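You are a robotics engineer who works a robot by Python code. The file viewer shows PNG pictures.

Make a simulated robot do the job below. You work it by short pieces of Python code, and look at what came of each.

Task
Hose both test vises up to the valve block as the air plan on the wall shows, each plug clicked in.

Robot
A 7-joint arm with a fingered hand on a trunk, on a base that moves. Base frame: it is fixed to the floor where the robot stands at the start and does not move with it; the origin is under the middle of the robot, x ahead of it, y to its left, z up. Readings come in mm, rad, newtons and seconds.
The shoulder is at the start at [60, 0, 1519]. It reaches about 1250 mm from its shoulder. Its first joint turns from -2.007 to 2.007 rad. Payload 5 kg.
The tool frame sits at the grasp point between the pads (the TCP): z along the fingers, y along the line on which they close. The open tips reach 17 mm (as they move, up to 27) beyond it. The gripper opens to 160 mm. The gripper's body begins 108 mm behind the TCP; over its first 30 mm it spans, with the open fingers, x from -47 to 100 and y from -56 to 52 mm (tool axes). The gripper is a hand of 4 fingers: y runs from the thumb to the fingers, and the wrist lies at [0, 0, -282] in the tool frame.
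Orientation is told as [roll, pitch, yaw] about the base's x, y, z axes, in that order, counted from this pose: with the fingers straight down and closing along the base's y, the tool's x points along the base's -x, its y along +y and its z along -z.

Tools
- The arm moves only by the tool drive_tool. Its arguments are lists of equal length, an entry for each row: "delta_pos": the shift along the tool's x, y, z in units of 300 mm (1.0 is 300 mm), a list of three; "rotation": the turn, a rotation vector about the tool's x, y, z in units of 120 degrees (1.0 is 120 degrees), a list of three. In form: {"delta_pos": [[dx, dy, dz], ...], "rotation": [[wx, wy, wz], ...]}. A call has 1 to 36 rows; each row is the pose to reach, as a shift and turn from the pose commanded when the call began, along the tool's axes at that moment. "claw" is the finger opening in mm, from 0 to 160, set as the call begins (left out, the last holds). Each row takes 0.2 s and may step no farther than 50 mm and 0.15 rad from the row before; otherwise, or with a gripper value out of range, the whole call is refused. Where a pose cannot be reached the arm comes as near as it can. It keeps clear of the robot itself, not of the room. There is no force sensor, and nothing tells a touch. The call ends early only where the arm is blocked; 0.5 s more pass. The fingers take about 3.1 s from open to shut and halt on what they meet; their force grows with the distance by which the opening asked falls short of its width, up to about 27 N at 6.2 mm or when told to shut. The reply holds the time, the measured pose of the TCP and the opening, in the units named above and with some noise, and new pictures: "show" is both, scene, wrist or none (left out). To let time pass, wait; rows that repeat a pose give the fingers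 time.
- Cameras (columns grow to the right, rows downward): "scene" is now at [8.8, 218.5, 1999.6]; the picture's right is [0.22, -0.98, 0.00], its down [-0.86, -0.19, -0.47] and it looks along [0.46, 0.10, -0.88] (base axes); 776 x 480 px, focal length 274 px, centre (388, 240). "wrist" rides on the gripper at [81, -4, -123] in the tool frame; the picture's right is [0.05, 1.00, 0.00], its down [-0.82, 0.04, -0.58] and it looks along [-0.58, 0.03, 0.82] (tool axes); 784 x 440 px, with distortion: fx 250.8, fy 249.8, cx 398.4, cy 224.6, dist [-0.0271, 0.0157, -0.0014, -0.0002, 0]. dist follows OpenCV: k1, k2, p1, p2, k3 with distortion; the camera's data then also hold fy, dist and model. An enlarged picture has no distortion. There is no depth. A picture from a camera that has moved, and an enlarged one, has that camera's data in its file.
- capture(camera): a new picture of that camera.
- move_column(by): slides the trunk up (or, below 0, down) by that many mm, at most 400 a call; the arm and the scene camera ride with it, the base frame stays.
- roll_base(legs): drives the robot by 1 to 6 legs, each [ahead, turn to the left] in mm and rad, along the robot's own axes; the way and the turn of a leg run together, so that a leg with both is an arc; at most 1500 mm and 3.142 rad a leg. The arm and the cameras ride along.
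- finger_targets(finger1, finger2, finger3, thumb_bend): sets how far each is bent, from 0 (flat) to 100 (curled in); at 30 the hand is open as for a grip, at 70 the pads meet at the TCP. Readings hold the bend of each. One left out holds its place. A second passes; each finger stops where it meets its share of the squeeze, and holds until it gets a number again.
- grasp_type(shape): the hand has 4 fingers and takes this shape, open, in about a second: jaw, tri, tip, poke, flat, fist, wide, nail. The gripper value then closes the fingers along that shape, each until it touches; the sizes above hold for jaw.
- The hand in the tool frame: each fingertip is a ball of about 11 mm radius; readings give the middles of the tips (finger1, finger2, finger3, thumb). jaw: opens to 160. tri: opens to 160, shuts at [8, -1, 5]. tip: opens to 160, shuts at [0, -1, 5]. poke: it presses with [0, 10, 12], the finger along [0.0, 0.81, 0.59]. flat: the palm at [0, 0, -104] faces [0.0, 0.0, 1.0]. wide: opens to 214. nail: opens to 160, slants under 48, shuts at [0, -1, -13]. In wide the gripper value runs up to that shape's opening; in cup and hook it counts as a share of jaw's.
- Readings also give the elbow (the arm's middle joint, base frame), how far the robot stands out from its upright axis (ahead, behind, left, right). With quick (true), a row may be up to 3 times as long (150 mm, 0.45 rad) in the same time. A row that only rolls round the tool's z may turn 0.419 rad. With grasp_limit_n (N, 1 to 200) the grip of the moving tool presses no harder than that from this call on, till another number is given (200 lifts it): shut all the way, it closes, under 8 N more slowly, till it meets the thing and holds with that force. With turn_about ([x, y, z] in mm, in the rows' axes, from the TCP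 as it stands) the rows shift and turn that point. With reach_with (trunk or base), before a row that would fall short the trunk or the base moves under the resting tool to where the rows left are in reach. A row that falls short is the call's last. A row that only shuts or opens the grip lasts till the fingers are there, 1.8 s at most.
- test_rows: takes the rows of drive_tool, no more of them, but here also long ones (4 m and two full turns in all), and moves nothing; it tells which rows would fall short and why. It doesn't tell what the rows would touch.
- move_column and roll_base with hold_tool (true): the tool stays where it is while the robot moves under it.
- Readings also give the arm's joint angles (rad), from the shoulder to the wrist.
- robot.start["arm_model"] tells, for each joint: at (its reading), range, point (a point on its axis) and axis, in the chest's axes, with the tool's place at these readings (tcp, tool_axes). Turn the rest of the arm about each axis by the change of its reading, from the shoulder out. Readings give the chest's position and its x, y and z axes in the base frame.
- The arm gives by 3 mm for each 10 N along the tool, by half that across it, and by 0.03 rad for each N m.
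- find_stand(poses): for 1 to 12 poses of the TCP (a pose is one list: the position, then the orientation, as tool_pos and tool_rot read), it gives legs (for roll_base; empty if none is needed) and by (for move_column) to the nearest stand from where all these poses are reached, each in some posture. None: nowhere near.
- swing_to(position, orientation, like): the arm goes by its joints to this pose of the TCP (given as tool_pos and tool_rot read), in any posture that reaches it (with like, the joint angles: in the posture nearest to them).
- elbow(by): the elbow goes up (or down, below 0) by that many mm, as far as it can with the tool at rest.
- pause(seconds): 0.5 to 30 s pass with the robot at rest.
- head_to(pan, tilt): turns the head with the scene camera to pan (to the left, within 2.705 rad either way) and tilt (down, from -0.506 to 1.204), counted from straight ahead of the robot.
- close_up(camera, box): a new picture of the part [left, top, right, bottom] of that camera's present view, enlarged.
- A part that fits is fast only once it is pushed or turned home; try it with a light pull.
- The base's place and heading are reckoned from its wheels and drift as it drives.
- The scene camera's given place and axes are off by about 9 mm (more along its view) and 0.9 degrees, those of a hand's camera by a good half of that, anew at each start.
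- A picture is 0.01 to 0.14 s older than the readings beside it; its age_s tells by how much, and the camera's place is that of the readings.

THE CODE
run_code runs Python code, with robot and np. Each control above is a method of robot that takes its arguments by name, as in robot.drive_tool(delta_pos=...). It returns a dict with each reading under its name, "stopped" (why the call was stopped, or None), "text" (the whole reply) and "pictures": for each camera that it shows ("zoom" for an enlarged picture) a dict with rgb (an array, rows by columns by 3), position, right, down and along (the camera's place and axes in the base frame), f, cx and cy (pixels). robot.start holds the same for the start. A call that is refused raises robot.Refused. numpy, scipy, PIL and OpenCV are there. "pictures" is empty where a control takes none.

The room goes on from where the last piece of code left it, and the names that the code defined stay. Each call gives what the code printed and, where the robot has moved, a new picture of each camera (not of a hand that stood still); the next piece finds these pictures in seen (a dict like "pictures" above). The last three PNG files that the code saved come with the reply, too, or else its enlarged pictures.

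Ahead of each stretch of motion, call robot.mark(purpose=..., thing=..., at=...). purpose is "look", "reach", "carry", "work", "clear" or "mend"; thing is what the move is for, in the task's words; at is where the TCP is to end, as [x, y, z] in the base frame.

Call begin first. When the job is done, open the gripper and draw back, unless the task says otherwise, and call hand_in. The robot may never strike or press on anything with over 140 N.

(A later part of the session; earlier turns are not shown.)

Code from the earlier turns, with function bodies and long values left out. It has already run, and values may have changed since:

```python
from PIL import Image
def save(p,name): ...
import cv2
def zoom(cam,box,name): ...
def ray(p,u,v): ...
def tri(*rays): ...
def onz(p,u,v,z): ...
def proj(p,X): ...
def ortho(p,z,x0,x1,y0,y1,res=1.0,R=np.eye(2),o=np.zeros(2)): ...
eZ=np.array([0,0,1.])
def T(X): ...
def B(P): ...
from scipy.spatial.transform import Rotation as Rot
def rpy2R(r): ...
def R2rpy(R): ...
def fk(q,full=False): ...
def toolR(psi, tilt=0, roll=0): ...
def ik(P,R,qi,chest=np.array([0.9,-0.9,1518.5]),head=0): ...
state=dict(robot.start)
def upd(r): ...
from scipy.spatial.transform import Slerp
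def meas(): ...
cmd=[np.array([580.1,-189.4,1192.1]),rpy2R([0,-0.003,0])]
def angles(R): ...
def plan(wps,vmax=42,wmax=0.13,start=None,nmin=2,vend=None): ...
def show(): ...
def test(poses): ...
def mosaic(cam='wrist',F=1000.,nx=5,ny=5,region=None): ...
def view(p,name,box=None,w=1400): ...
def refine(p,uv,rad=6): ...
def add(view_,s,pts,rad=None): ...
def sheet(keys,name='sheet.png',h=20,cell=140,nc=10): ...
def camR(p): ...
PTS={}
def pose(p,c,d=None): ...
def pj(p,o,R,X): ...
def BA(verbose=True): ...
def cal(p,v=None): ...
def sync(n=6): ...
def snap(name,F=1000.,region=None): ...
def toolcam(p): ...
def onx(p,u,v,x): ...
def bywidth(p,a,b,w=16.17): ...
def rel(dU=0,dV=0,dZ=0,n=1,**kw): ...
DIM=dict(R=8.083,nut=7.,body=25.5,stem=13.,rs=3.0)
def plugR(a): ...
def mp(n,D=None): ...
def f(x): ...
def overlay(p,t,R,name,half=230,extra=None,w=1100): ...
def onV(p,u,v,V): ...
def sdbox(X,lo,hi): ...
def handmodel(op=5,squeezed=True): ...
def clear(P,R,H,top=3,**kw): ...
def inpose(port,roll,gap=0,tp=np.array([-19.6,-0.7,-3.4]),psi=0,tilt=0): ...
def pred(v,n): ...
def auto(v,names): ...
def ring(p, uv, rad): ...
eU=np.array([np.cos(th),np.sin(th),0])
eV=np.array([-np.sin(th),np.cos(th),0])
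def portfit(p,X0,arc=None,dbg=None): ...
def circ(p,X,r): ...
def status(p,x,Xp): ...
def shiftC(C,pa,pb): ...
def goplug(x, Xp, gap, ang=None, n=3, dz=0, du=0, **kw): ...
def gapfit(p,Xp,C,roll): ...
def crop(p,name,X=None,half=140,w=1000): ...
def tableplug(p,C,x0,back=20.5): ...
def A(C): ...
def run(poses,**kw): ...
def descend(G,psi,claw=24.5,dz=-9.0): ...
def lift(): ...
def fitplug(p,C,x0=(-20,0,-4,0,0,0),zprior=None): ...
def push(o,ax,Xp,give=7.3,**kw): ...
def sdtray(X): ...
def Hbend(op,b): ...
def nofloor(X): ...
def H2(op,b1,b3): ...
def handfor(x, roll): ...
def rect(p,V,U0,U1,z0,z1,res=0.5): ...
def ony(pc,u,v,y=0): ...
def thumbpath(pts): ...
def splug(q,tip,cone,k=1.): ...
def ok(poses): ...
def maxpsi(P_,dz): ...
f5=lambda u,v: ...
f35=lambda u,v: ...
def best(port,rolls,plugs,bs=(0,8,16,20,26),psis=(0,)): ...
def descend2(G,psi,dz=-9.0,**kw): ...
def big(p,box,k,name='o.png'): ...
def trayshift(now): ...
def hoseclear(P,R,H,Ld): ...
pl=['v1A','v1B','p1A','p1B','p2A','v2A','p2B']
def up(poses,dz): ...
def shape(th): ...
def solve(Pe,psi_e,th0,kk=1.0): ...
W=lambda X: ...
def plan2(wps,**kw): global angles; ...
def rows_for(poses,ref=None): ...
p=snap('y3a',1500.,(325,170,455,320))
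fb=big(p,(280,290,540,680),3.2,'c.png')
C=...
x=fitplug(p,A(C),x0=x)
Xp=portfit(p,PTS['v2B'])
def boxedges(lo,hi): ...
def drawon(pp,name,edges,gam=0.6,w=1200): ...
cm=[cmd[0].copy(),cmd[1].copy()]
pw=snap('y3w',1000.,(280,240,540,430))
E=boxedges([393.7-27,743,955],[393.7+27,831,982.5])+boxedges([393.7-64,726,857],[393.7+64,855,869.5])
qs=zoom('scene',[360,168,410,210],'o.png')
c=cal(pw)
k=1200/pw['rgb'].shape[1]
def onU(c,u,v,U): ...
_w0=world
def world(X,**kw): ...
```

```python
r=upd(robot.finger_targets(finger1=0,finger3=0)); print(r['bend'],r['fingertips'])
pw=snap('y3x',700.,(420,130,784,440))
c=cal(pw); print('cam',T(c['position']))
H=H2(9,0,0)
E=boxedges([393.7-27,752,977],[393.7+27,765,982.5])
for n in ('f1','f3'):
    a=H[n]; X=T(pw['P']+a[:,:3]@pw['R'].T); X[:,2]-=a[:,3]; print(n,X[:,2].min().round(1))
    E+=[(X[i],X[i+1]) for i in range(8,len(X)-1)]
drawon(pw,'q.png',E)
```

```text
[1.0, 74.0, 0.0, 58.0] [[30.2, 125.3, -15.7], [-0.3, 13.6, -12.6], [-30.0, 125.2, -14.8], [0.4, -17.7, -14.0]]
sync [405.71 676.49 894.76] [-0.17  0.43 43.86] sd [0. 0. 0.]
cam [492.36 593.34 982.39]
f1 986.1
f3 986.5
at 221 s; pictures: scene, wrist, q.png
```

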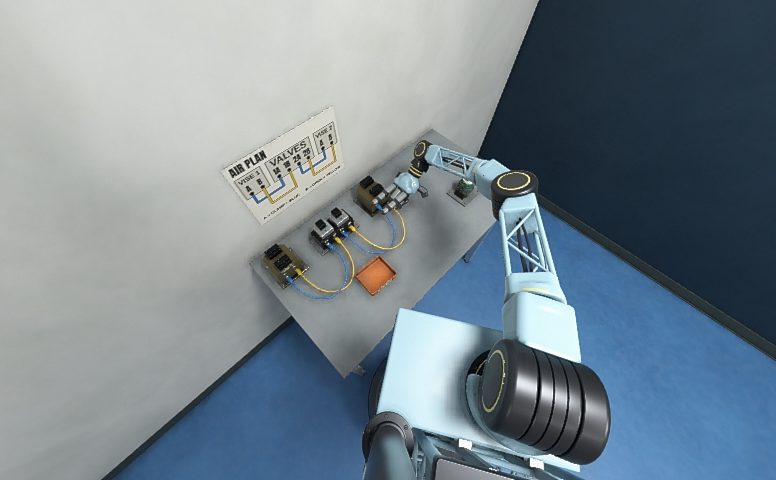

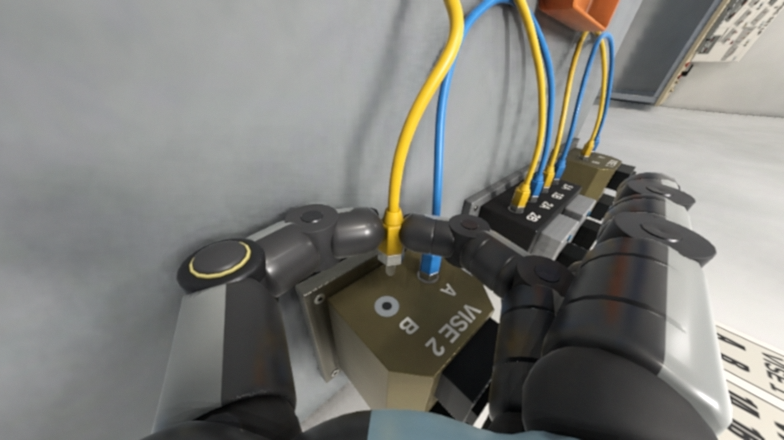

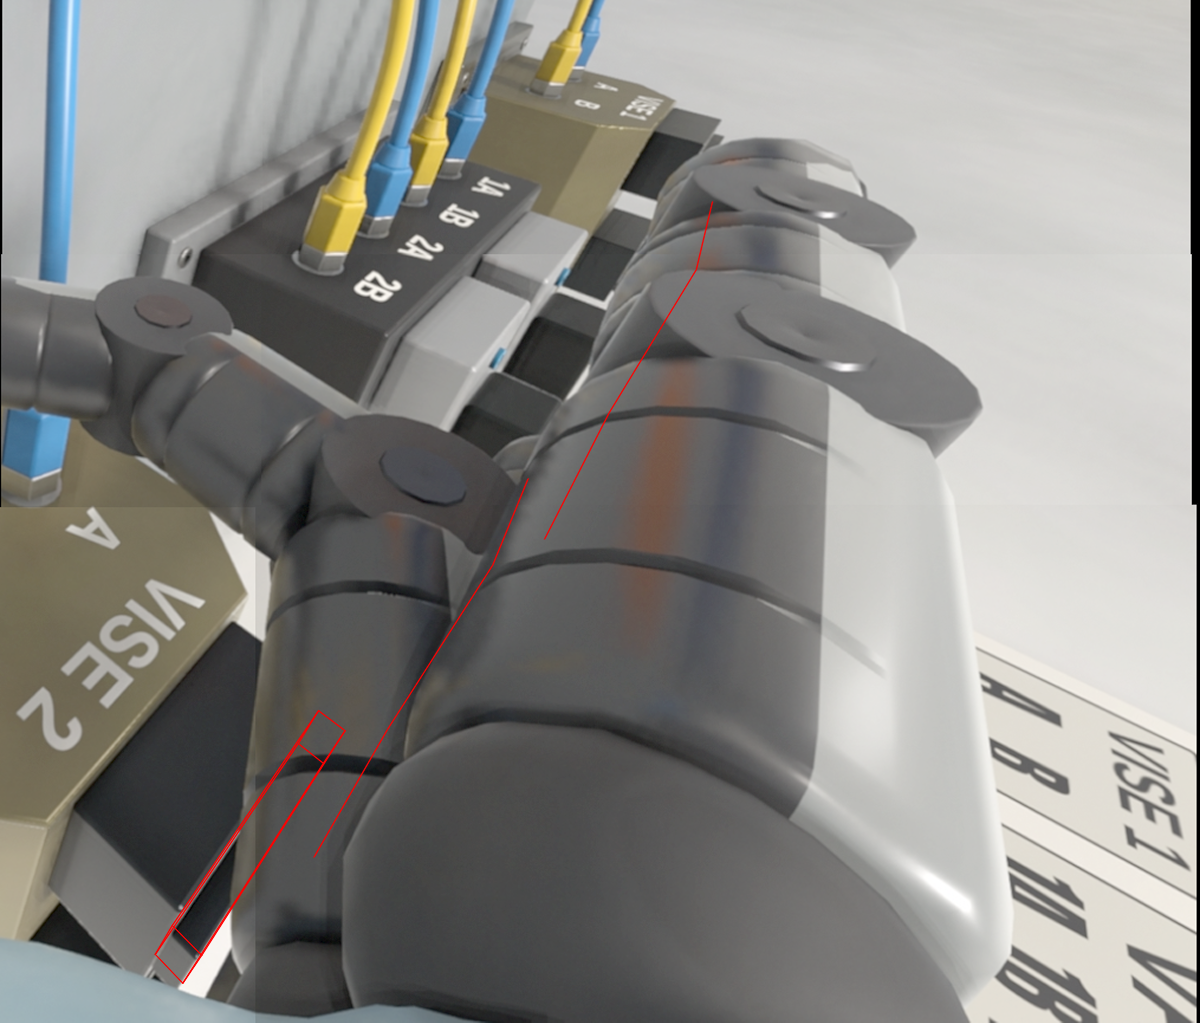

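```python
p=snap('y3a2',1500.,(325,170,455,320)); Xp=portfit(p,Xp)
overlay(p,x[:3],plugR(x[3:]),'o.png')
xa=x.copy(); xa[4]=3.2
R=handfor(xa,44.5); print(angles(R))
goplug(x,Xp,15.7,angles(R),n=4)
p=snap('y3b',1500.,(325,170,455,320)); Xp=portfit(p,Xp); o,ax=status(p,x,Xp)
crop(p,'c.png',Xp,half=150,w=800); print(state['bend'])
overlay(p,x[:3],plugR(x[3:]),'q.png');
```

```text
sync [405.71 676.49 894.76] [-0.17  0.43 43.86] sd [0. 0. 0.]
port [416.58 741.54 903.61] inliers 90 rms 0.029
[ 1.59 -2.92 44.52]
move [ 3.13 27.63  0.82] [(3.6, 'f3', 'v2jaw'), (11.6, 'thumb', 'v2plate')]
t 222.4 TCP [408.9  704.23 898.5 ] ang [ 1.71 -3.21 44.63] cmd [408.83 704.12 895.57] open 127.4 stopped None 
 q [-0.063, 1.826, 1.161, 0.576, -0.677, 1.553, -2.108] tips [[30.1, 121.0, -12.0], [-0.3, 13.6, -12.6], [-29.9, 123.8, -13.2], [0.4, -17.7, -14.0]] chest [-0.2, -1.3, 1426.9]
sync [409.97 703.25 897.55] [ 1.68 -3.23 44.74] sd [0. 0. 0.]
port [417.31 740.13 905.12] inliers 80 rms 0.035
tip-port [ 0.41 -1.38  0.26] nut-port [  0.3  -15.1    0.21] yaw -0.45 pitch up 0.22
[3.0, 74.0, 2.0, 58.0]
at 222 s; pictures: scene, wrist, o.png, c.png, q.png
```

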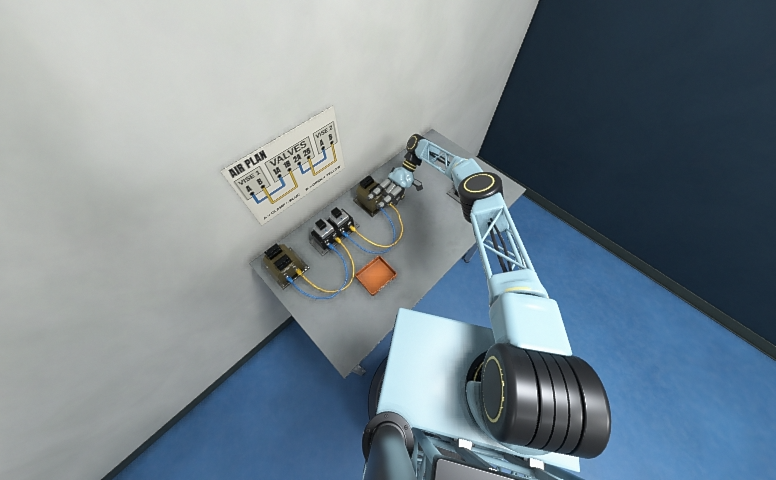

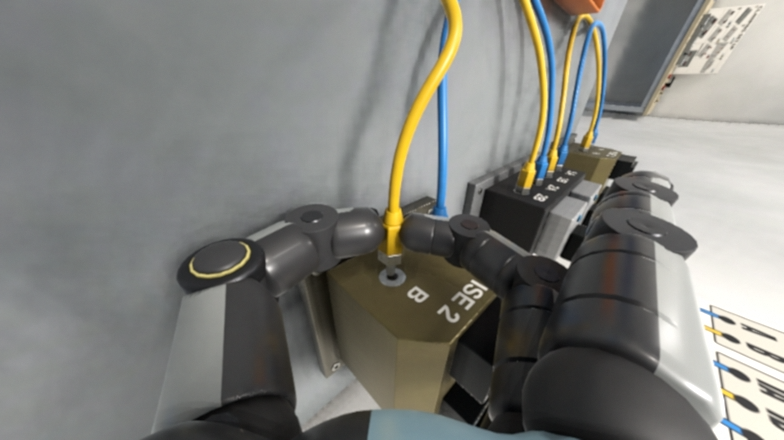

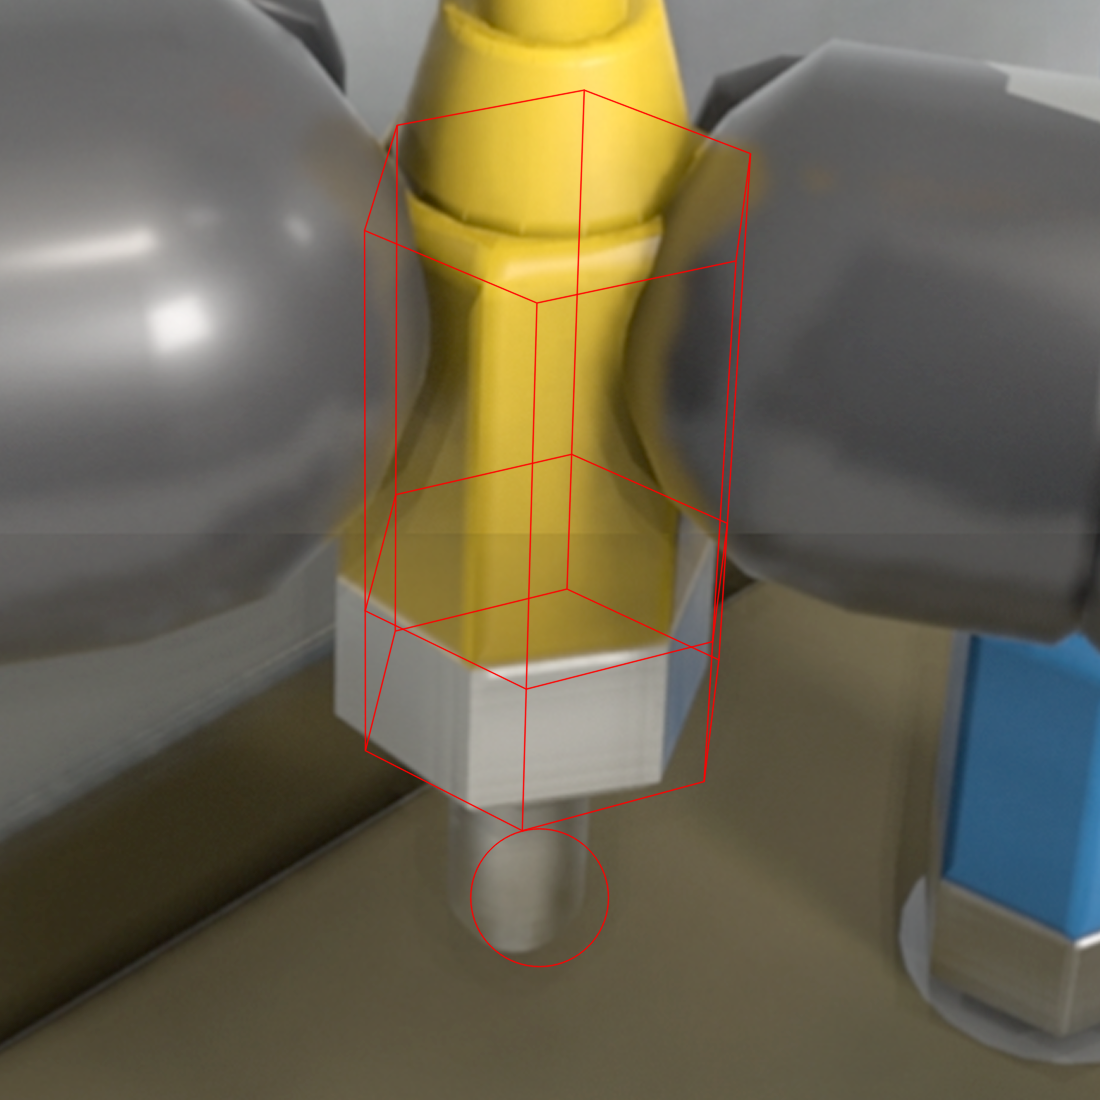

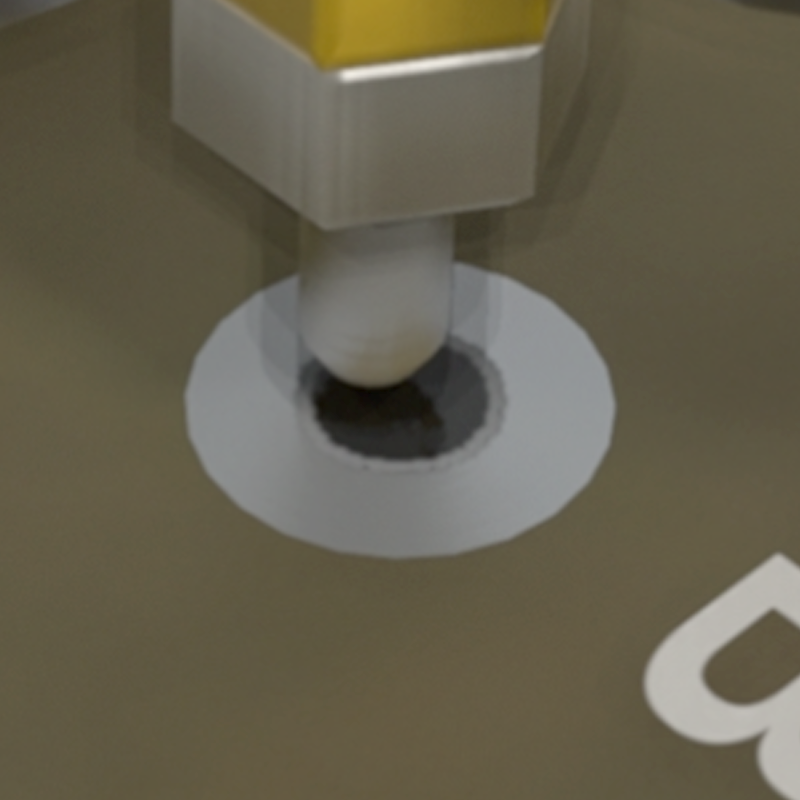

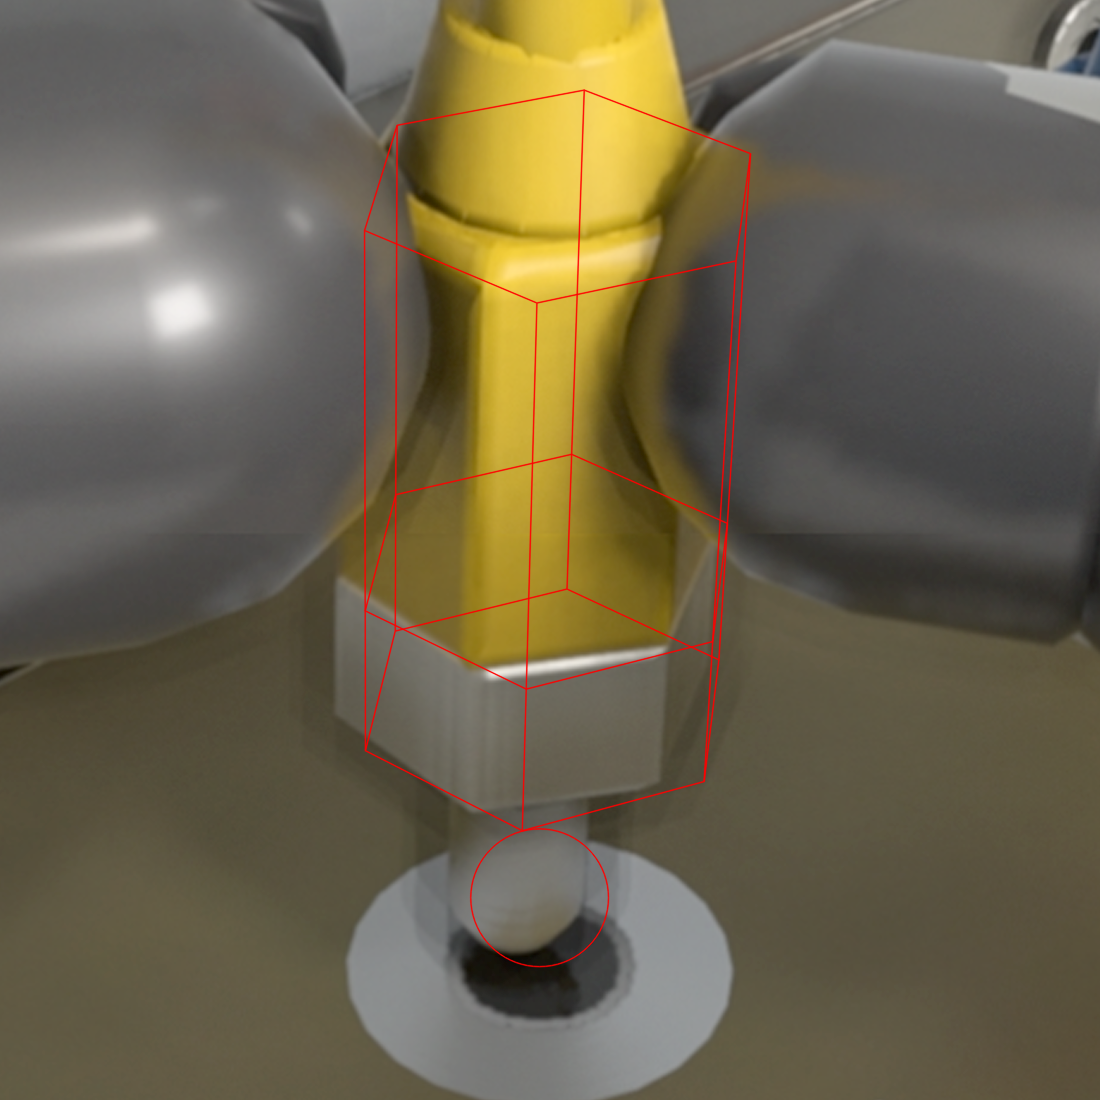

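```python
_,bk=overlay(p,x[:3],plugR(x[3:]),'q.png')
C={'nL':bk((337,576)),'nTL':bk((472,670)),'nTR':bk((668,645)),'fL':bk((335,714)),'fTL':bk((471,811)),'fTR':bk((661,782)),'rTL':bk((491,281)),'nR':bk((714,537)),'tip':bk((517,885))}
x=fitplug(p,C,x0=(-21,0,-11,0,4,13)); o,ax=status(p,x,Xp)
overlay(p,x[:3],plugR(x[3:]),'q.png');
print(p['R'].T@(Xp-p['P']))
```

```text
plug [-22.05  -0.47 -10.5    0.07   4.79  15.  ] sd [0.43 0.04 0.44 0.16 0.3  0.34] rms 0.88
tip-port [ 0.15 -0.53 -1.66] nut-port [ -0.27 -14.24  -1.69] yaw -1.74 pitch up 0.12
[-36.16   0.8  -12.75]
at 222 s; pictures: q.png
```

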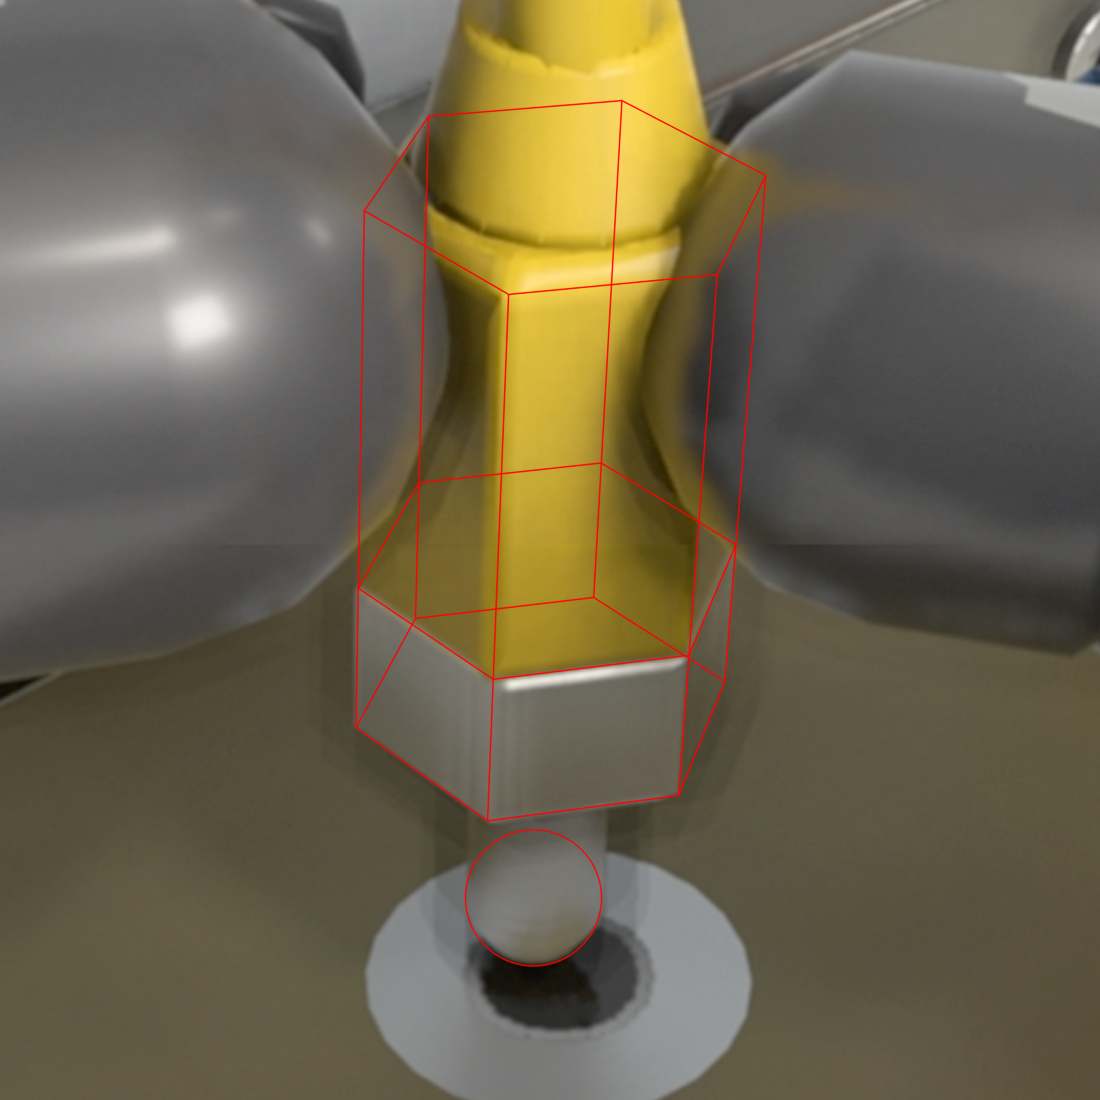

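```python
a0=np.array(angles(cmd[1])); R=toolR(*(a0+[1.2,0,0]))
tipT=x[:3]+plugR(x[3:])@[-DIM['stem']+3.5,0,0]
def at_gap(gp): return Xp+eV*(DIM['stem']-3.5-gp)-R@tipT
print(T(at_gap(14)-cmd[0]),clear(at_gap(4.5),R,H2(8,2,2),top=4,plugs=pl))
for tl in (0,3,5,7):
  for psi_ in (0,3):
    out=[]
    for b,d in ((26,37.1),(14,37.1),(2,32.5)):
        R_=toolR(psi_,tl,43); P_=Xp-eV*d-R_@np.array([0,-1.1,-4.8])
        out.append((b,clear(P_,R_,H2(3,b,b),top=1,plugs=pl)[0]))
    print(tl,psi_,out)
print(ok([(at_gap(gp),R) for gp in (14,11,8,5,3)]))
```

```text
[0.65 0.1  1.67] [(4.2, 'f3', 'v2jaw'), (8.4, 'thumb', 'v2plate'), (11.7, 'f2', 'v2body'), (11.8, 'f2', 'v2jaw')]
0 0 [(26, (-3.0, 'f3', 'v2jaw')), (14, (2.6, 'f3', 'v2jaw')), (2, (12.0, 'f3', 'v2jaw'))]
0 3 [(26, (-1.3, 'f3', 'v2jaw')), (14, (4.6, 'f3', 'v2jaw')), (2, (12.8, 'f3', 'v2jaw'))]
3 0 [(26, (1.0, 'f3', 'v2jaw')), (14, (6.8, 'f3', 'v2jaw')), (2, (16.3, 'f3', 'v2jaw'))]
3 3 [(26, (2.9, 'f3', 'v2jaw')), (14, (9.0, 'f3', 'v2jaw')), (2, (16.0, 'thumb', 'v2plate'))]
5 0 [(26, (3.6, 'f3', 'v2jaw')), (14, (9.6, 'f3', 'v2jaw')), (2, (16.9, 'thumb', 'v2plate'))]
5 3 [(26, (5.7, 'f3', 'v2jaw')), (14, (11.9, 'f3', 'v2jaw')), (2, (15.8, 'thumb', 'v2plate'))]
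7 0 [(26, (6.1, 'f3', 'v2jaw')), (14, (12.5, 'f3', 'v2jaw')), (2, (16.7, 'thumb', 'v2plate'))]
7 3 [(26, (8.4, 'f3', 'v2jaw')), (14, (14.8, 'f3', 'v2jaw')), (2, (15.7, 'thumb', 'v2plate'))]
5 every row is in reach
True
at 222 s; pictures: scene, wrist
```

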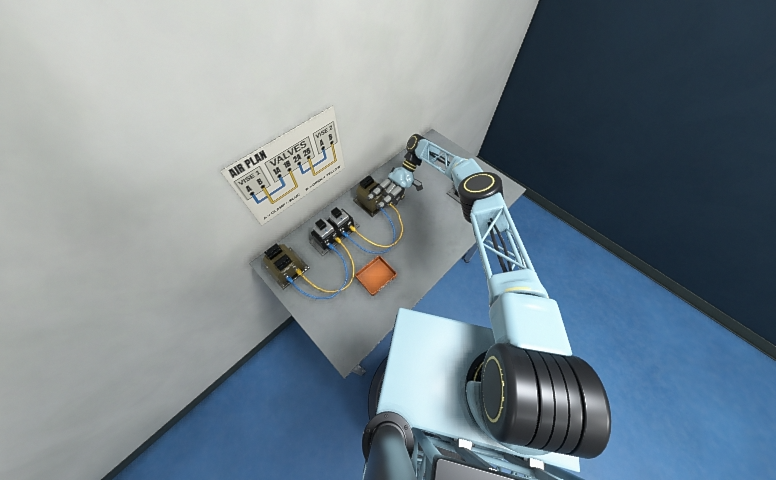

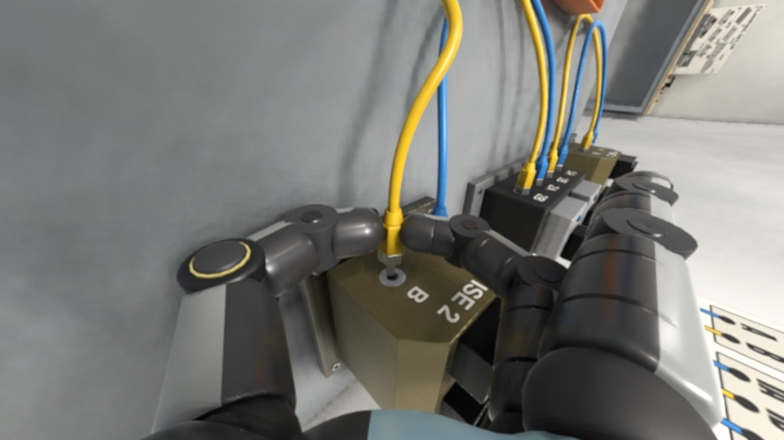

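```python
robot.mark(purpose='work',thing='press the yellow plug into vise 2 port B',at=at_gap(1).tolist())
run([(at_gap(gp),R) for gp in (14,12,9,6,4,2.5)])
cm=[cmd[0].copy(),cmd[1].copy()]
p=snap('y3c',1500.,(325,170,455,320)); cmd[0],cmd[1]=cm
Xp2=portfit(p,Xp); print('port in tool',p['R'].T@(Xp2-p['P']),state['bend'])
_,bk=overlay(p,x[:3],plugR(x[3:]),'q.png')
crop(p,'c.png',Xp2,half=110,w=700);
```

```text
t 224.1 TCP [411.05 712.3  899.6 ] ang [ 3.03 -3.21 44.69] cmd [410.62 714.85 899.22] open 127.4 stopped None 
 q [-0.131, 1.843, 1.166, 0.447, -0.67, 1.613, -2.159] tips [[30.1, 121.0, -12.0], [-0.3, 13.6, -12.6], [-29.8, 125.7, -16.2], [0.4, -17.7, -14.0]] chest [-0.5, -1.2, 1426.9]
sync [409.45 713.19 897.74] [ 2.95 -3.11 44.75] sd [0. 0. 0.]
port [415.47 741.   904.08] inliers 63 rms 0.035
port in tool [-27.08   0.22 -10.8 ] [3.0, 74.0, 0.0, 59.0]
at 224 s; pictures: scene, wrist, q.png, c.png
```

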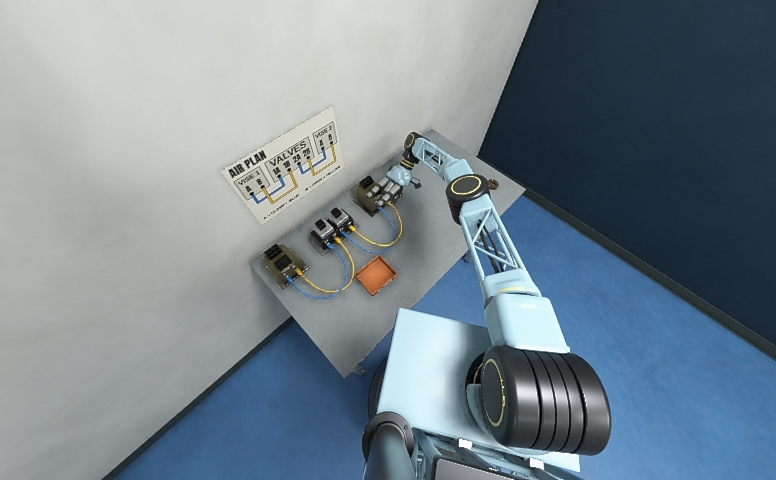

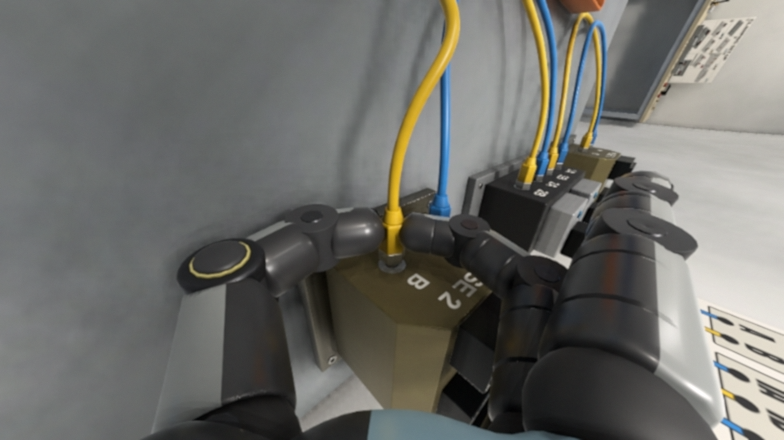

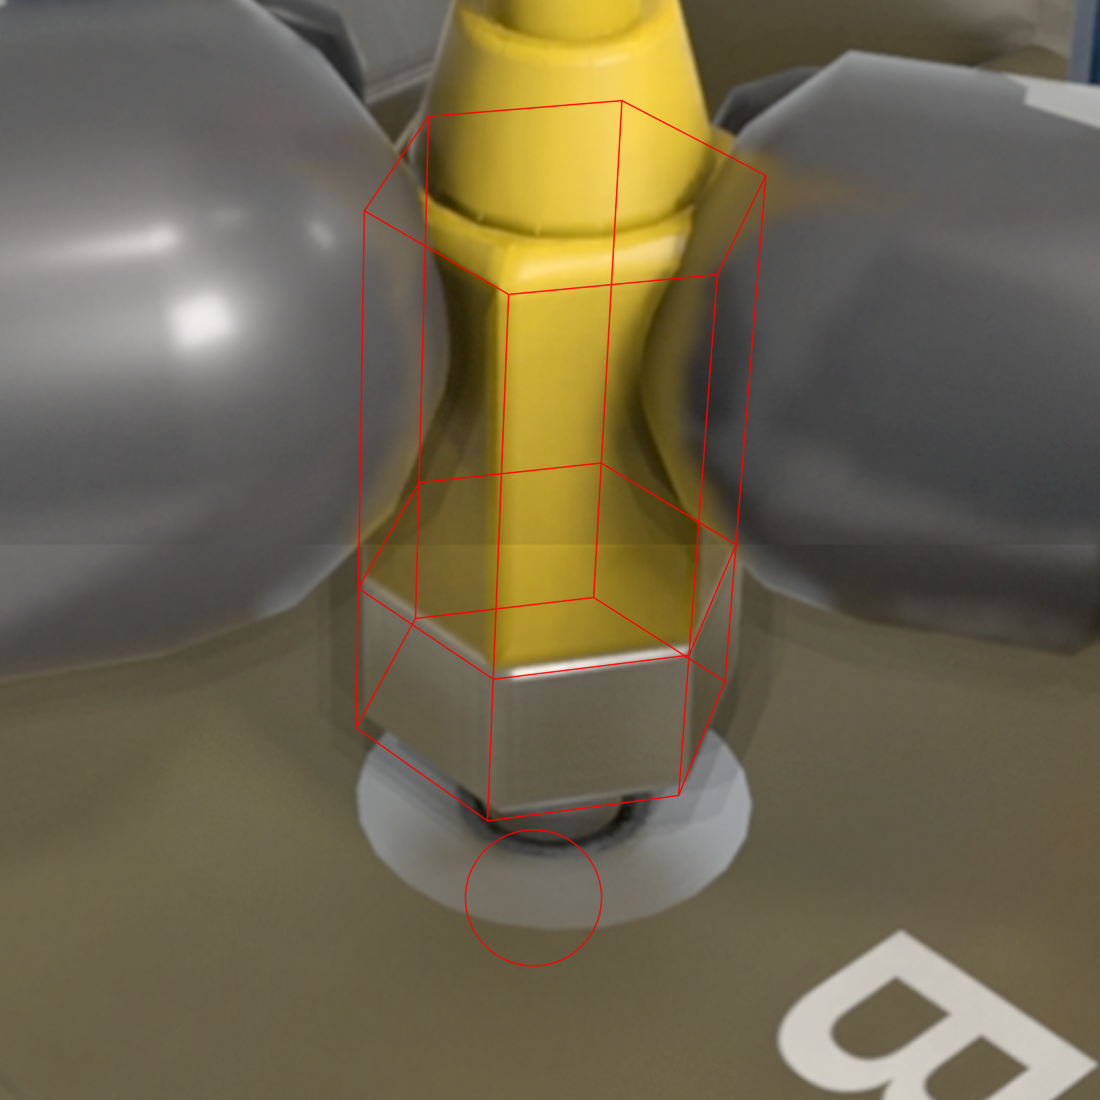

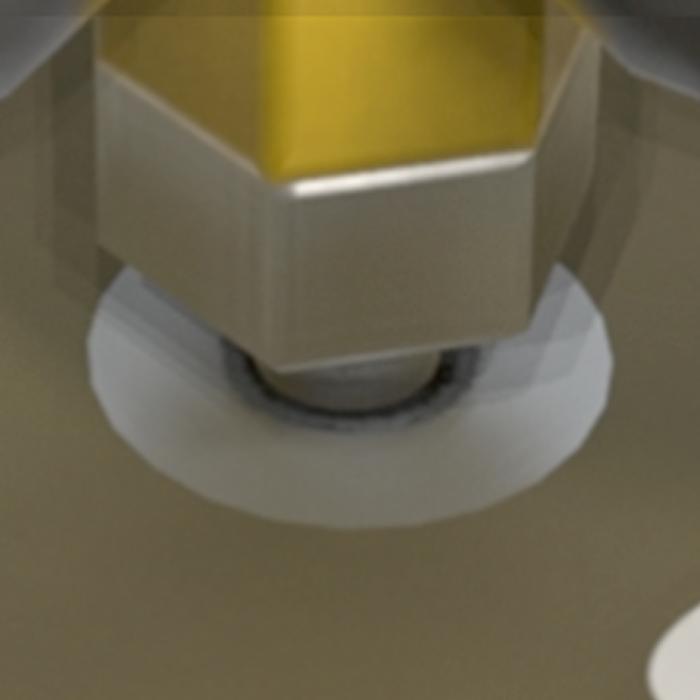

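```python
R_=toolR(2,4.5,43); P_=Xp-eV*38.1-R_@np.array([0,-1.1,-4.8]); print(T(P_),T(cmd[0]))
robot.mark(purpose='work',thing='take the yellow plug behind its shoulder at vise 2 port B',at=P_.tolist())
P0,R0_=cmd[0].copy(),cmd[1].copy(); sl=Slerp([0,1],Rot.from_matrix([R0_,R_])); dv=(P_-P0)@eV; lat=(P_-P0)-dv*eV
ps=[(P0+eV*d+lat*k_,sl(k2).as_matrix()) for d,k_,k2 in ((-2.2,0,0),(-2.6,0,0),(-3.2,0.1,0.1),(0.55*dv,0.4,0.45),(0.85*dv,0.8,0.8),(dv,1,1))]
print([clear(P,Rr,H2(16,2,2),top=1,plugs=pl) for P,Rr in ps])
if ok(ps+[(P_+eV*13,R_)]): run(ps,claw=16)
p=snap('y3d',1500.,(325,170,455,320)); view(p,'q.png',w=777)
Xp3=portfit(p,Xp2); axt=p['R'].T@(-eV); pt=p['R'].T@(Xp3-p['P']); print('port in tool',pt,'axis at cone',pt+axt*35.5)
crop(p,'c.png',Xp3,half=110,w=700);
```

```text
[413.22 702.1  902.36] [410.62 714.85 899.22]
[[(4.3, 'f3', 'v2jaw')], [(4.3, 'f3', 'v2jaw')], [(5.5, 'f3', 'v2jaw')], [(10.4, 'thumb', 'v2plate')], [(14.1, 'thumb', 'v2plate')], [(16.0, 'thumb', 'v2plate')]]
7 every row is in reach
t 225.9 TCP [412.55 702.74 901.9 ] ang [ 2.17  4.53 42.74] cmd [413.22 702.1  902.36] open 16.1 stopped None 
 q [0.058, 1.789, 1.162, 0.794, -0.696, 1.382, -2.142] tips [[30.1, 121.0, -12.0], [0.5, 17.9, -12.2], [-30.7, 125.3, -15.0], [0.4, -21.4, -13.8]] chest [0.3, 1.2, 1427.1]
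sync [412.05 702.72 901.65] [ 2.12  4.73 42.68] sd [0. 0. 0.]
port [415.84 741.28 904.23] inliers 60 rms 0.029
port in tool [-38.48  -4.24  -3.1 ] axis at cone [-3.12 -1.29 -4.37]
at 226 s; pictures: scene, wrist, q.png, c.png
```

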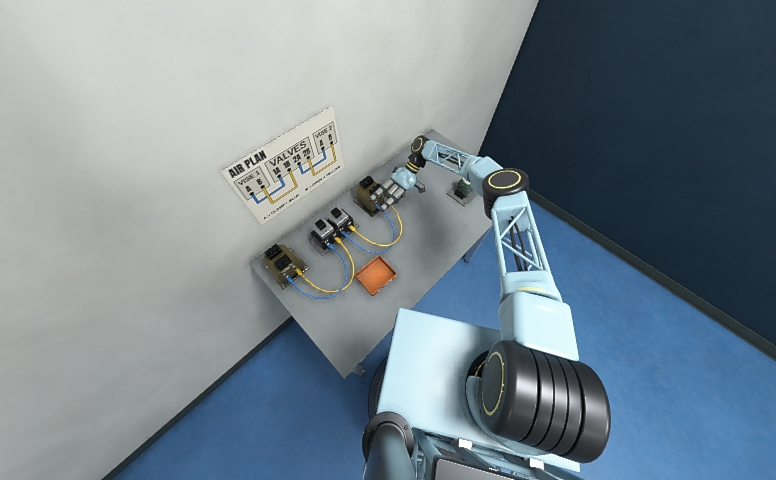

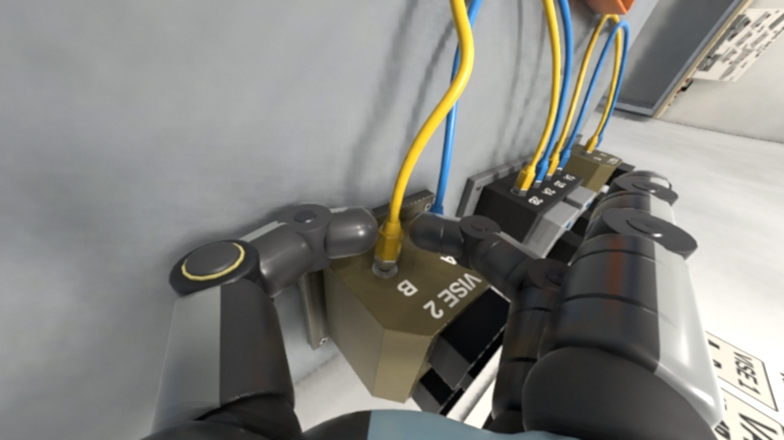

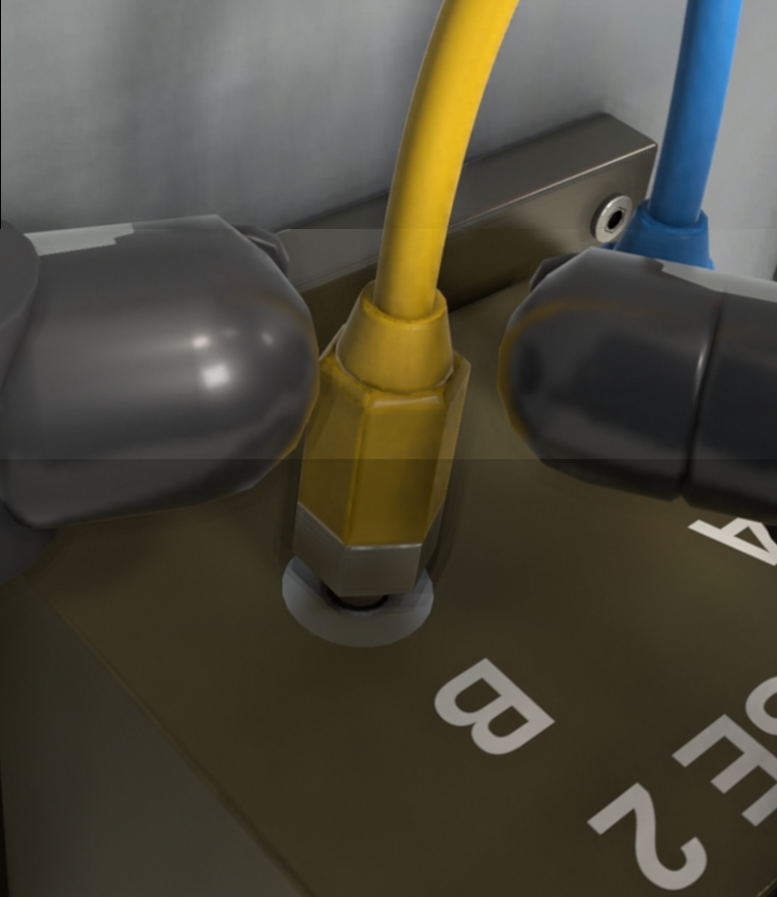

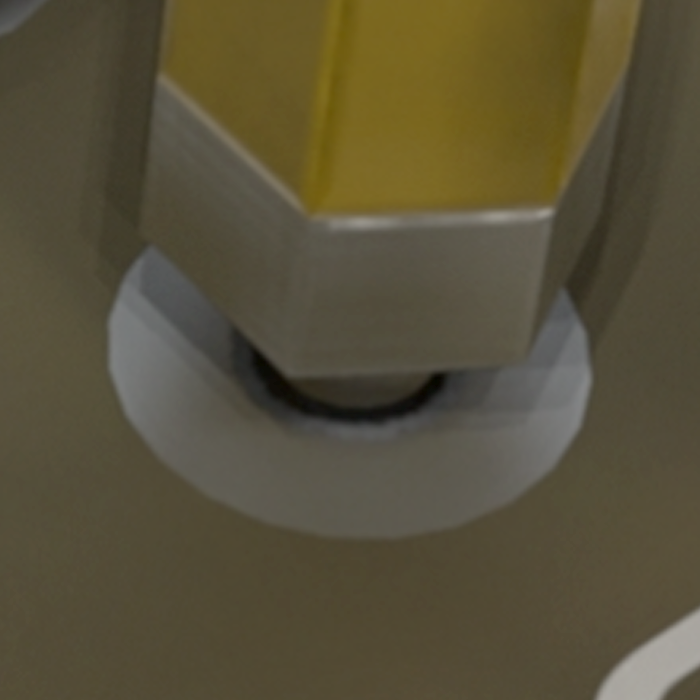

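```python
P0,R0_=cmd[0].copy(),cmd[1].copy()
run([(P0+R0_@[0,0,0.4*k_],R0_) for k_ in (0.5,1.0)],claw=0,grasp_limit_n=200); print(state['bend'])
r=upd(robot.finger_targets(finger1=0,finger3=0)); print(r['bend'],r['fingertips'])
robot.mark(purpose='work',thing='press the yellow plug into vise 2 port B',at=(cmd[0]+eV*6).tolist())
rel(0,12.3,0,n=5)
cm=[cmd[0].copy(),cmd[1].copy()]
p=snap('y3f',1500.,(325,170,455,320)); cmd[0],cmd[1]=cm; view(p,'q.png',w=777)
Xp4=portfit(p,Xp3); print('port in tool',p['R'].T@(Xp4-p['P']))
crop(p,'c.png',Xp4,half=110,w=700);
```

```text
t 227.6 TCP [412.68 702.35 901.7 ] ang [ 2.06  4.7  42.69] cmd [411.77 702.73 901.36] open 2.7 stopped None 
 q [0.058, 1.791, 1.162, 0.794, -0.696, 1.384, -2.142] tips [[29.7, 104.4, 0.2], [-0.2, 11.4, -11.7], [-30.2, 104.2, -0.2], [-0.1, -16.4, -13.2]] chest [0.3, 0.8, 1427.0]
[19.0, 74.0, 19.0, 59.0]
[1.0, 74.0, 1.0, 59.0] [[29.8, 125.6, -15.9], [-0.2, 11.4, -11.7], [-30.3, 124.2, -15.1], [-0.1, -16.4, -13.2]]
t 229.9 TCP [414.07 709.36 901.8 ] ang [ 2.17  4.47 42.86] cmd [411.77 715.03 901.36] open 130.7 stopped None 
 q [0.03, 1.798, 1.164, 0.744, -0.689, 1.405, -2.154] tips [[29.8, 125.6, -15.9], [-0.2, 11.4, -11.7], [-30.3, 124.2, -15.1], [-0.1, -16.4, -13.2]] chest [-2.3, -1.9, 1426.9]
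sync [411.28 709.24 899.86] [ 2.16  4.42 42.73] sd [0. 0. 0.]
port [414.95 742.06 903.16] inliers 54 rms 0.037
port in tool [-32.81  -3.07  -3.9 ]
at 230 s; pictures: scene, wrist, q.png, c.png
```

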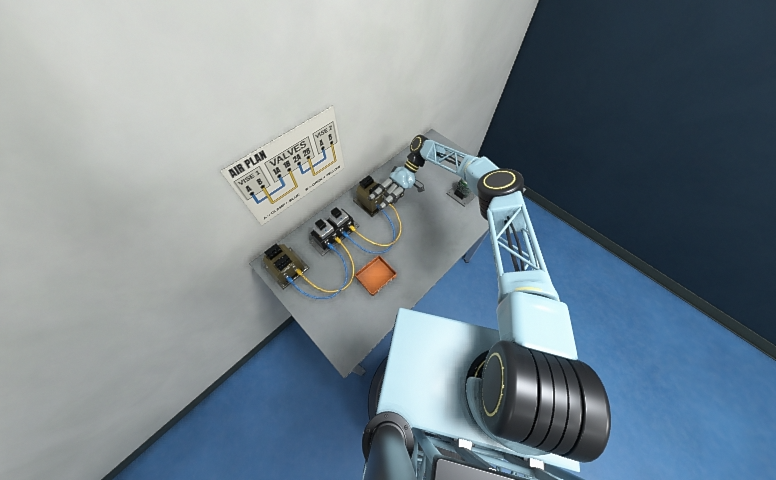

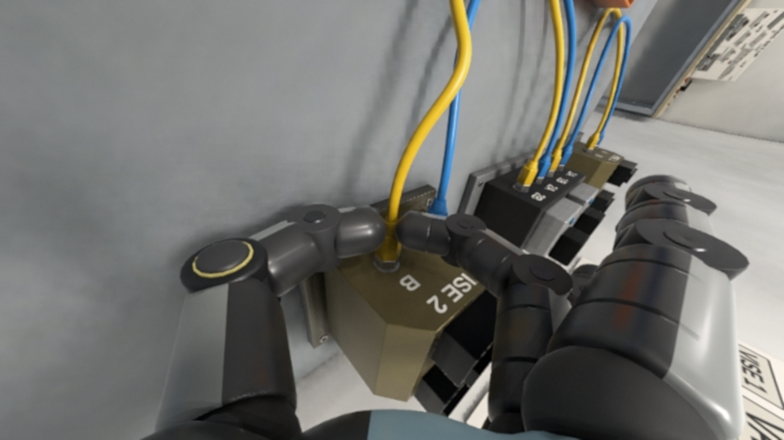

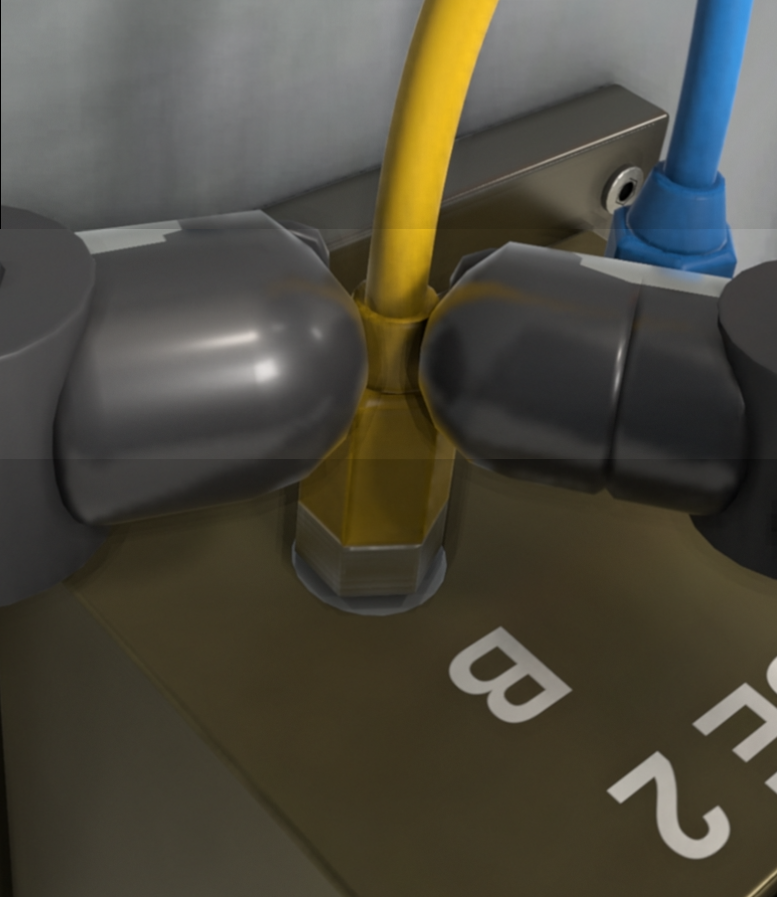

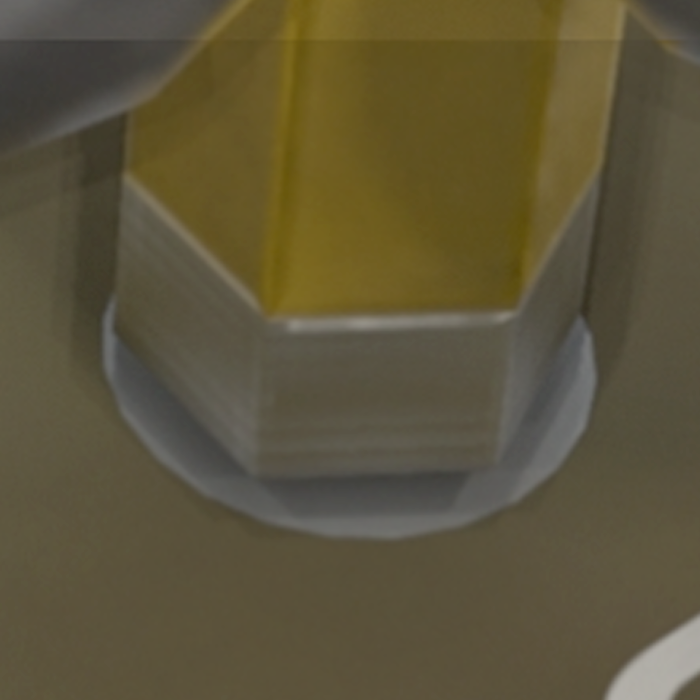

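```python
_,back=crop(p,None,Xp4,half=110,w=700)
Cg={'nL':back((124,175)),'nTL':back((270,318)),'nTR':back((517,311)),'nR':back((600,167)),'fL':back((113,330)),'fTL':back((254,478)),'fTR':back((498,468)),'fR':back((583,315))}
gapfit(p,Xp4,Cg,32)
```

```text
gap,roll,yaw,pitch [ 1.23 34.48  0.62  2.43] rms 0.9
at 230 s; pictures: none, as the robot has not moved
```

```python
P0,R0_=cmd[0].copy(),cmd[1].copy()
run([(P0+eV*d+eZ*zz,R0_) for d,zz in ((0.8,0.6),(2,0.9),(3,0.9))])
cm=[cmd[0].copy(),cmd[1].copy()]
p=snap('y3g2',1500.,(325,170,455,320)); cmd[0],cmd[1]=cm
Xp4=portfit(p,Xp4); print('port in tool',p['R'].T@(Xp4-p['P']))
crop(p,'c.png',Xp4,half=110,w=700);
```

```text
t 230.6 TCP [413.52 708.54 903.2 ] ang [ 2.17  4.47 42.86] cmd [411.77 718.03 902.26] open 130.7 stopped None 
 q [0.026, 1.798, 1.164, 0.74, -0.688, 1.407, -2.154] tips [[29.8, 125.6, -15.9], [-0.2, 11.4, -11.7], [-30.3, 124.2, -15.1], [-0.1, -16.4, -13.2]] chest [-2.4, -2.0, 1426.9]
sync [412.55 707.69 901.34] [ 2.36  4.4  42.82] sd [0. 0. 0.]
port [416.17 740.28 904.46] inliers 56 rms 0.044
port in tool [-32.55  -3.21  -3.83]
at 231 s; pictures: scene, wrist, c.png
```

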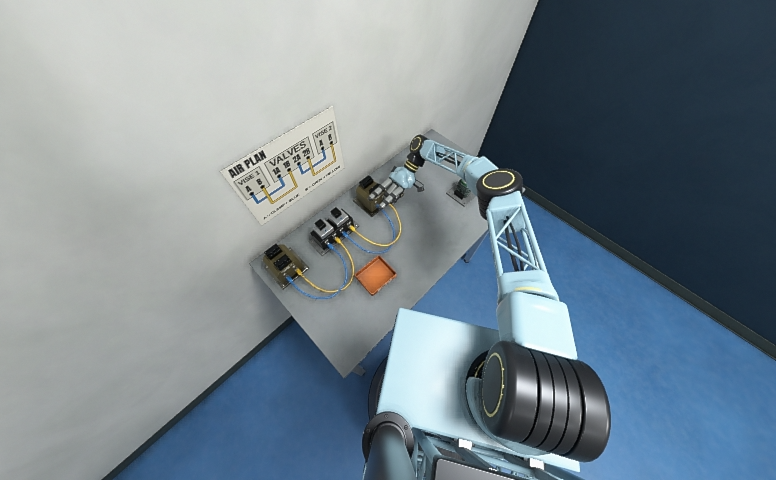

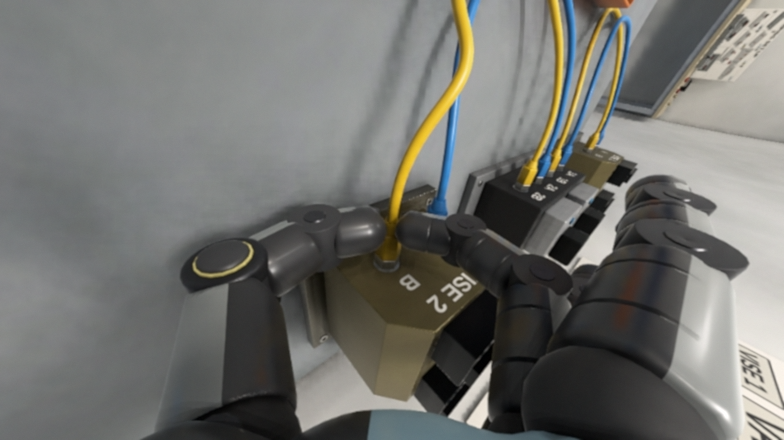

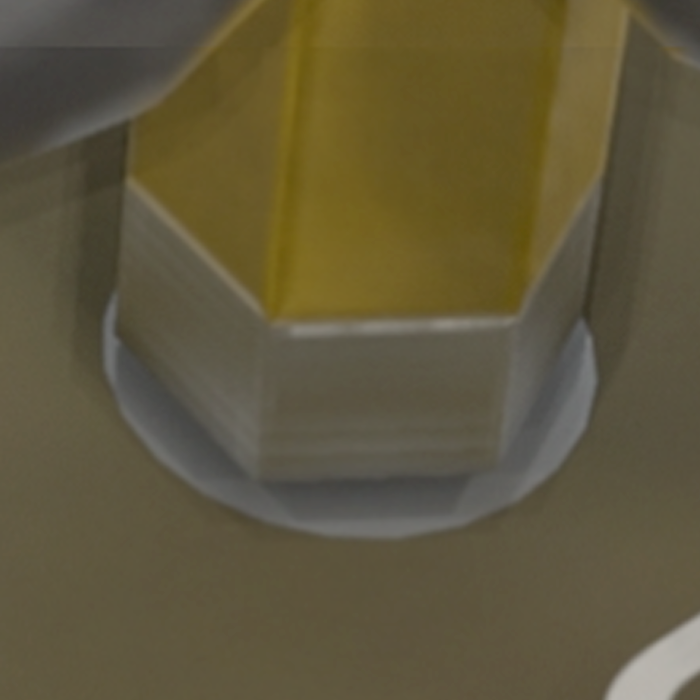

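```python
robot.mark(purpose='work',thing='light pull on the yellow plug in vise 2 port B',at=(cmd[0]-eV*13.7).tolist())
rel(0,-13.9,0,n=3)
cm=[cmd[0].copy(),cmd[1].copy()]
p=snap('y3i',1500.,(325,170,455,320)); cmd[0],cmd[1]=cm; view(p,'q.png',w=777)
Xp4=portfit(p,Xp4); print('port in tool',p['R'].T@(Xp4-p['P']))
crop(p,'c.png',Xp4,half=110,w=700);
```

```text
t 231.6 TCP [411.41 704.39 902.4 ] ang [ 2.11  4.58 42.8 ] cmd [411.77 704.13 902.26] open 129.5 stopped None 
 q [0.056, 1.798, 1.183, 0.787, -0.716, 1.393, -2.135] tips [[29.8, 125.6, -15.9], [1.1, 9.4, -11.9], [-30.3, 124.2, -15.1], [-0.6, -15.0, -13.9]] chest [0.0, -0.6, 1425.3]
sync [411.06 706.24 901.41] [ 2.12  4.6  42.79] sd [0. 0. 0.]
port [416.51 741.56 904.3 ] inliers 54 rms 0.034
port in tool [-35.21  -4.91  -4.63]
at 232 s; pictures: scene, wrist, q.png, c.png
```

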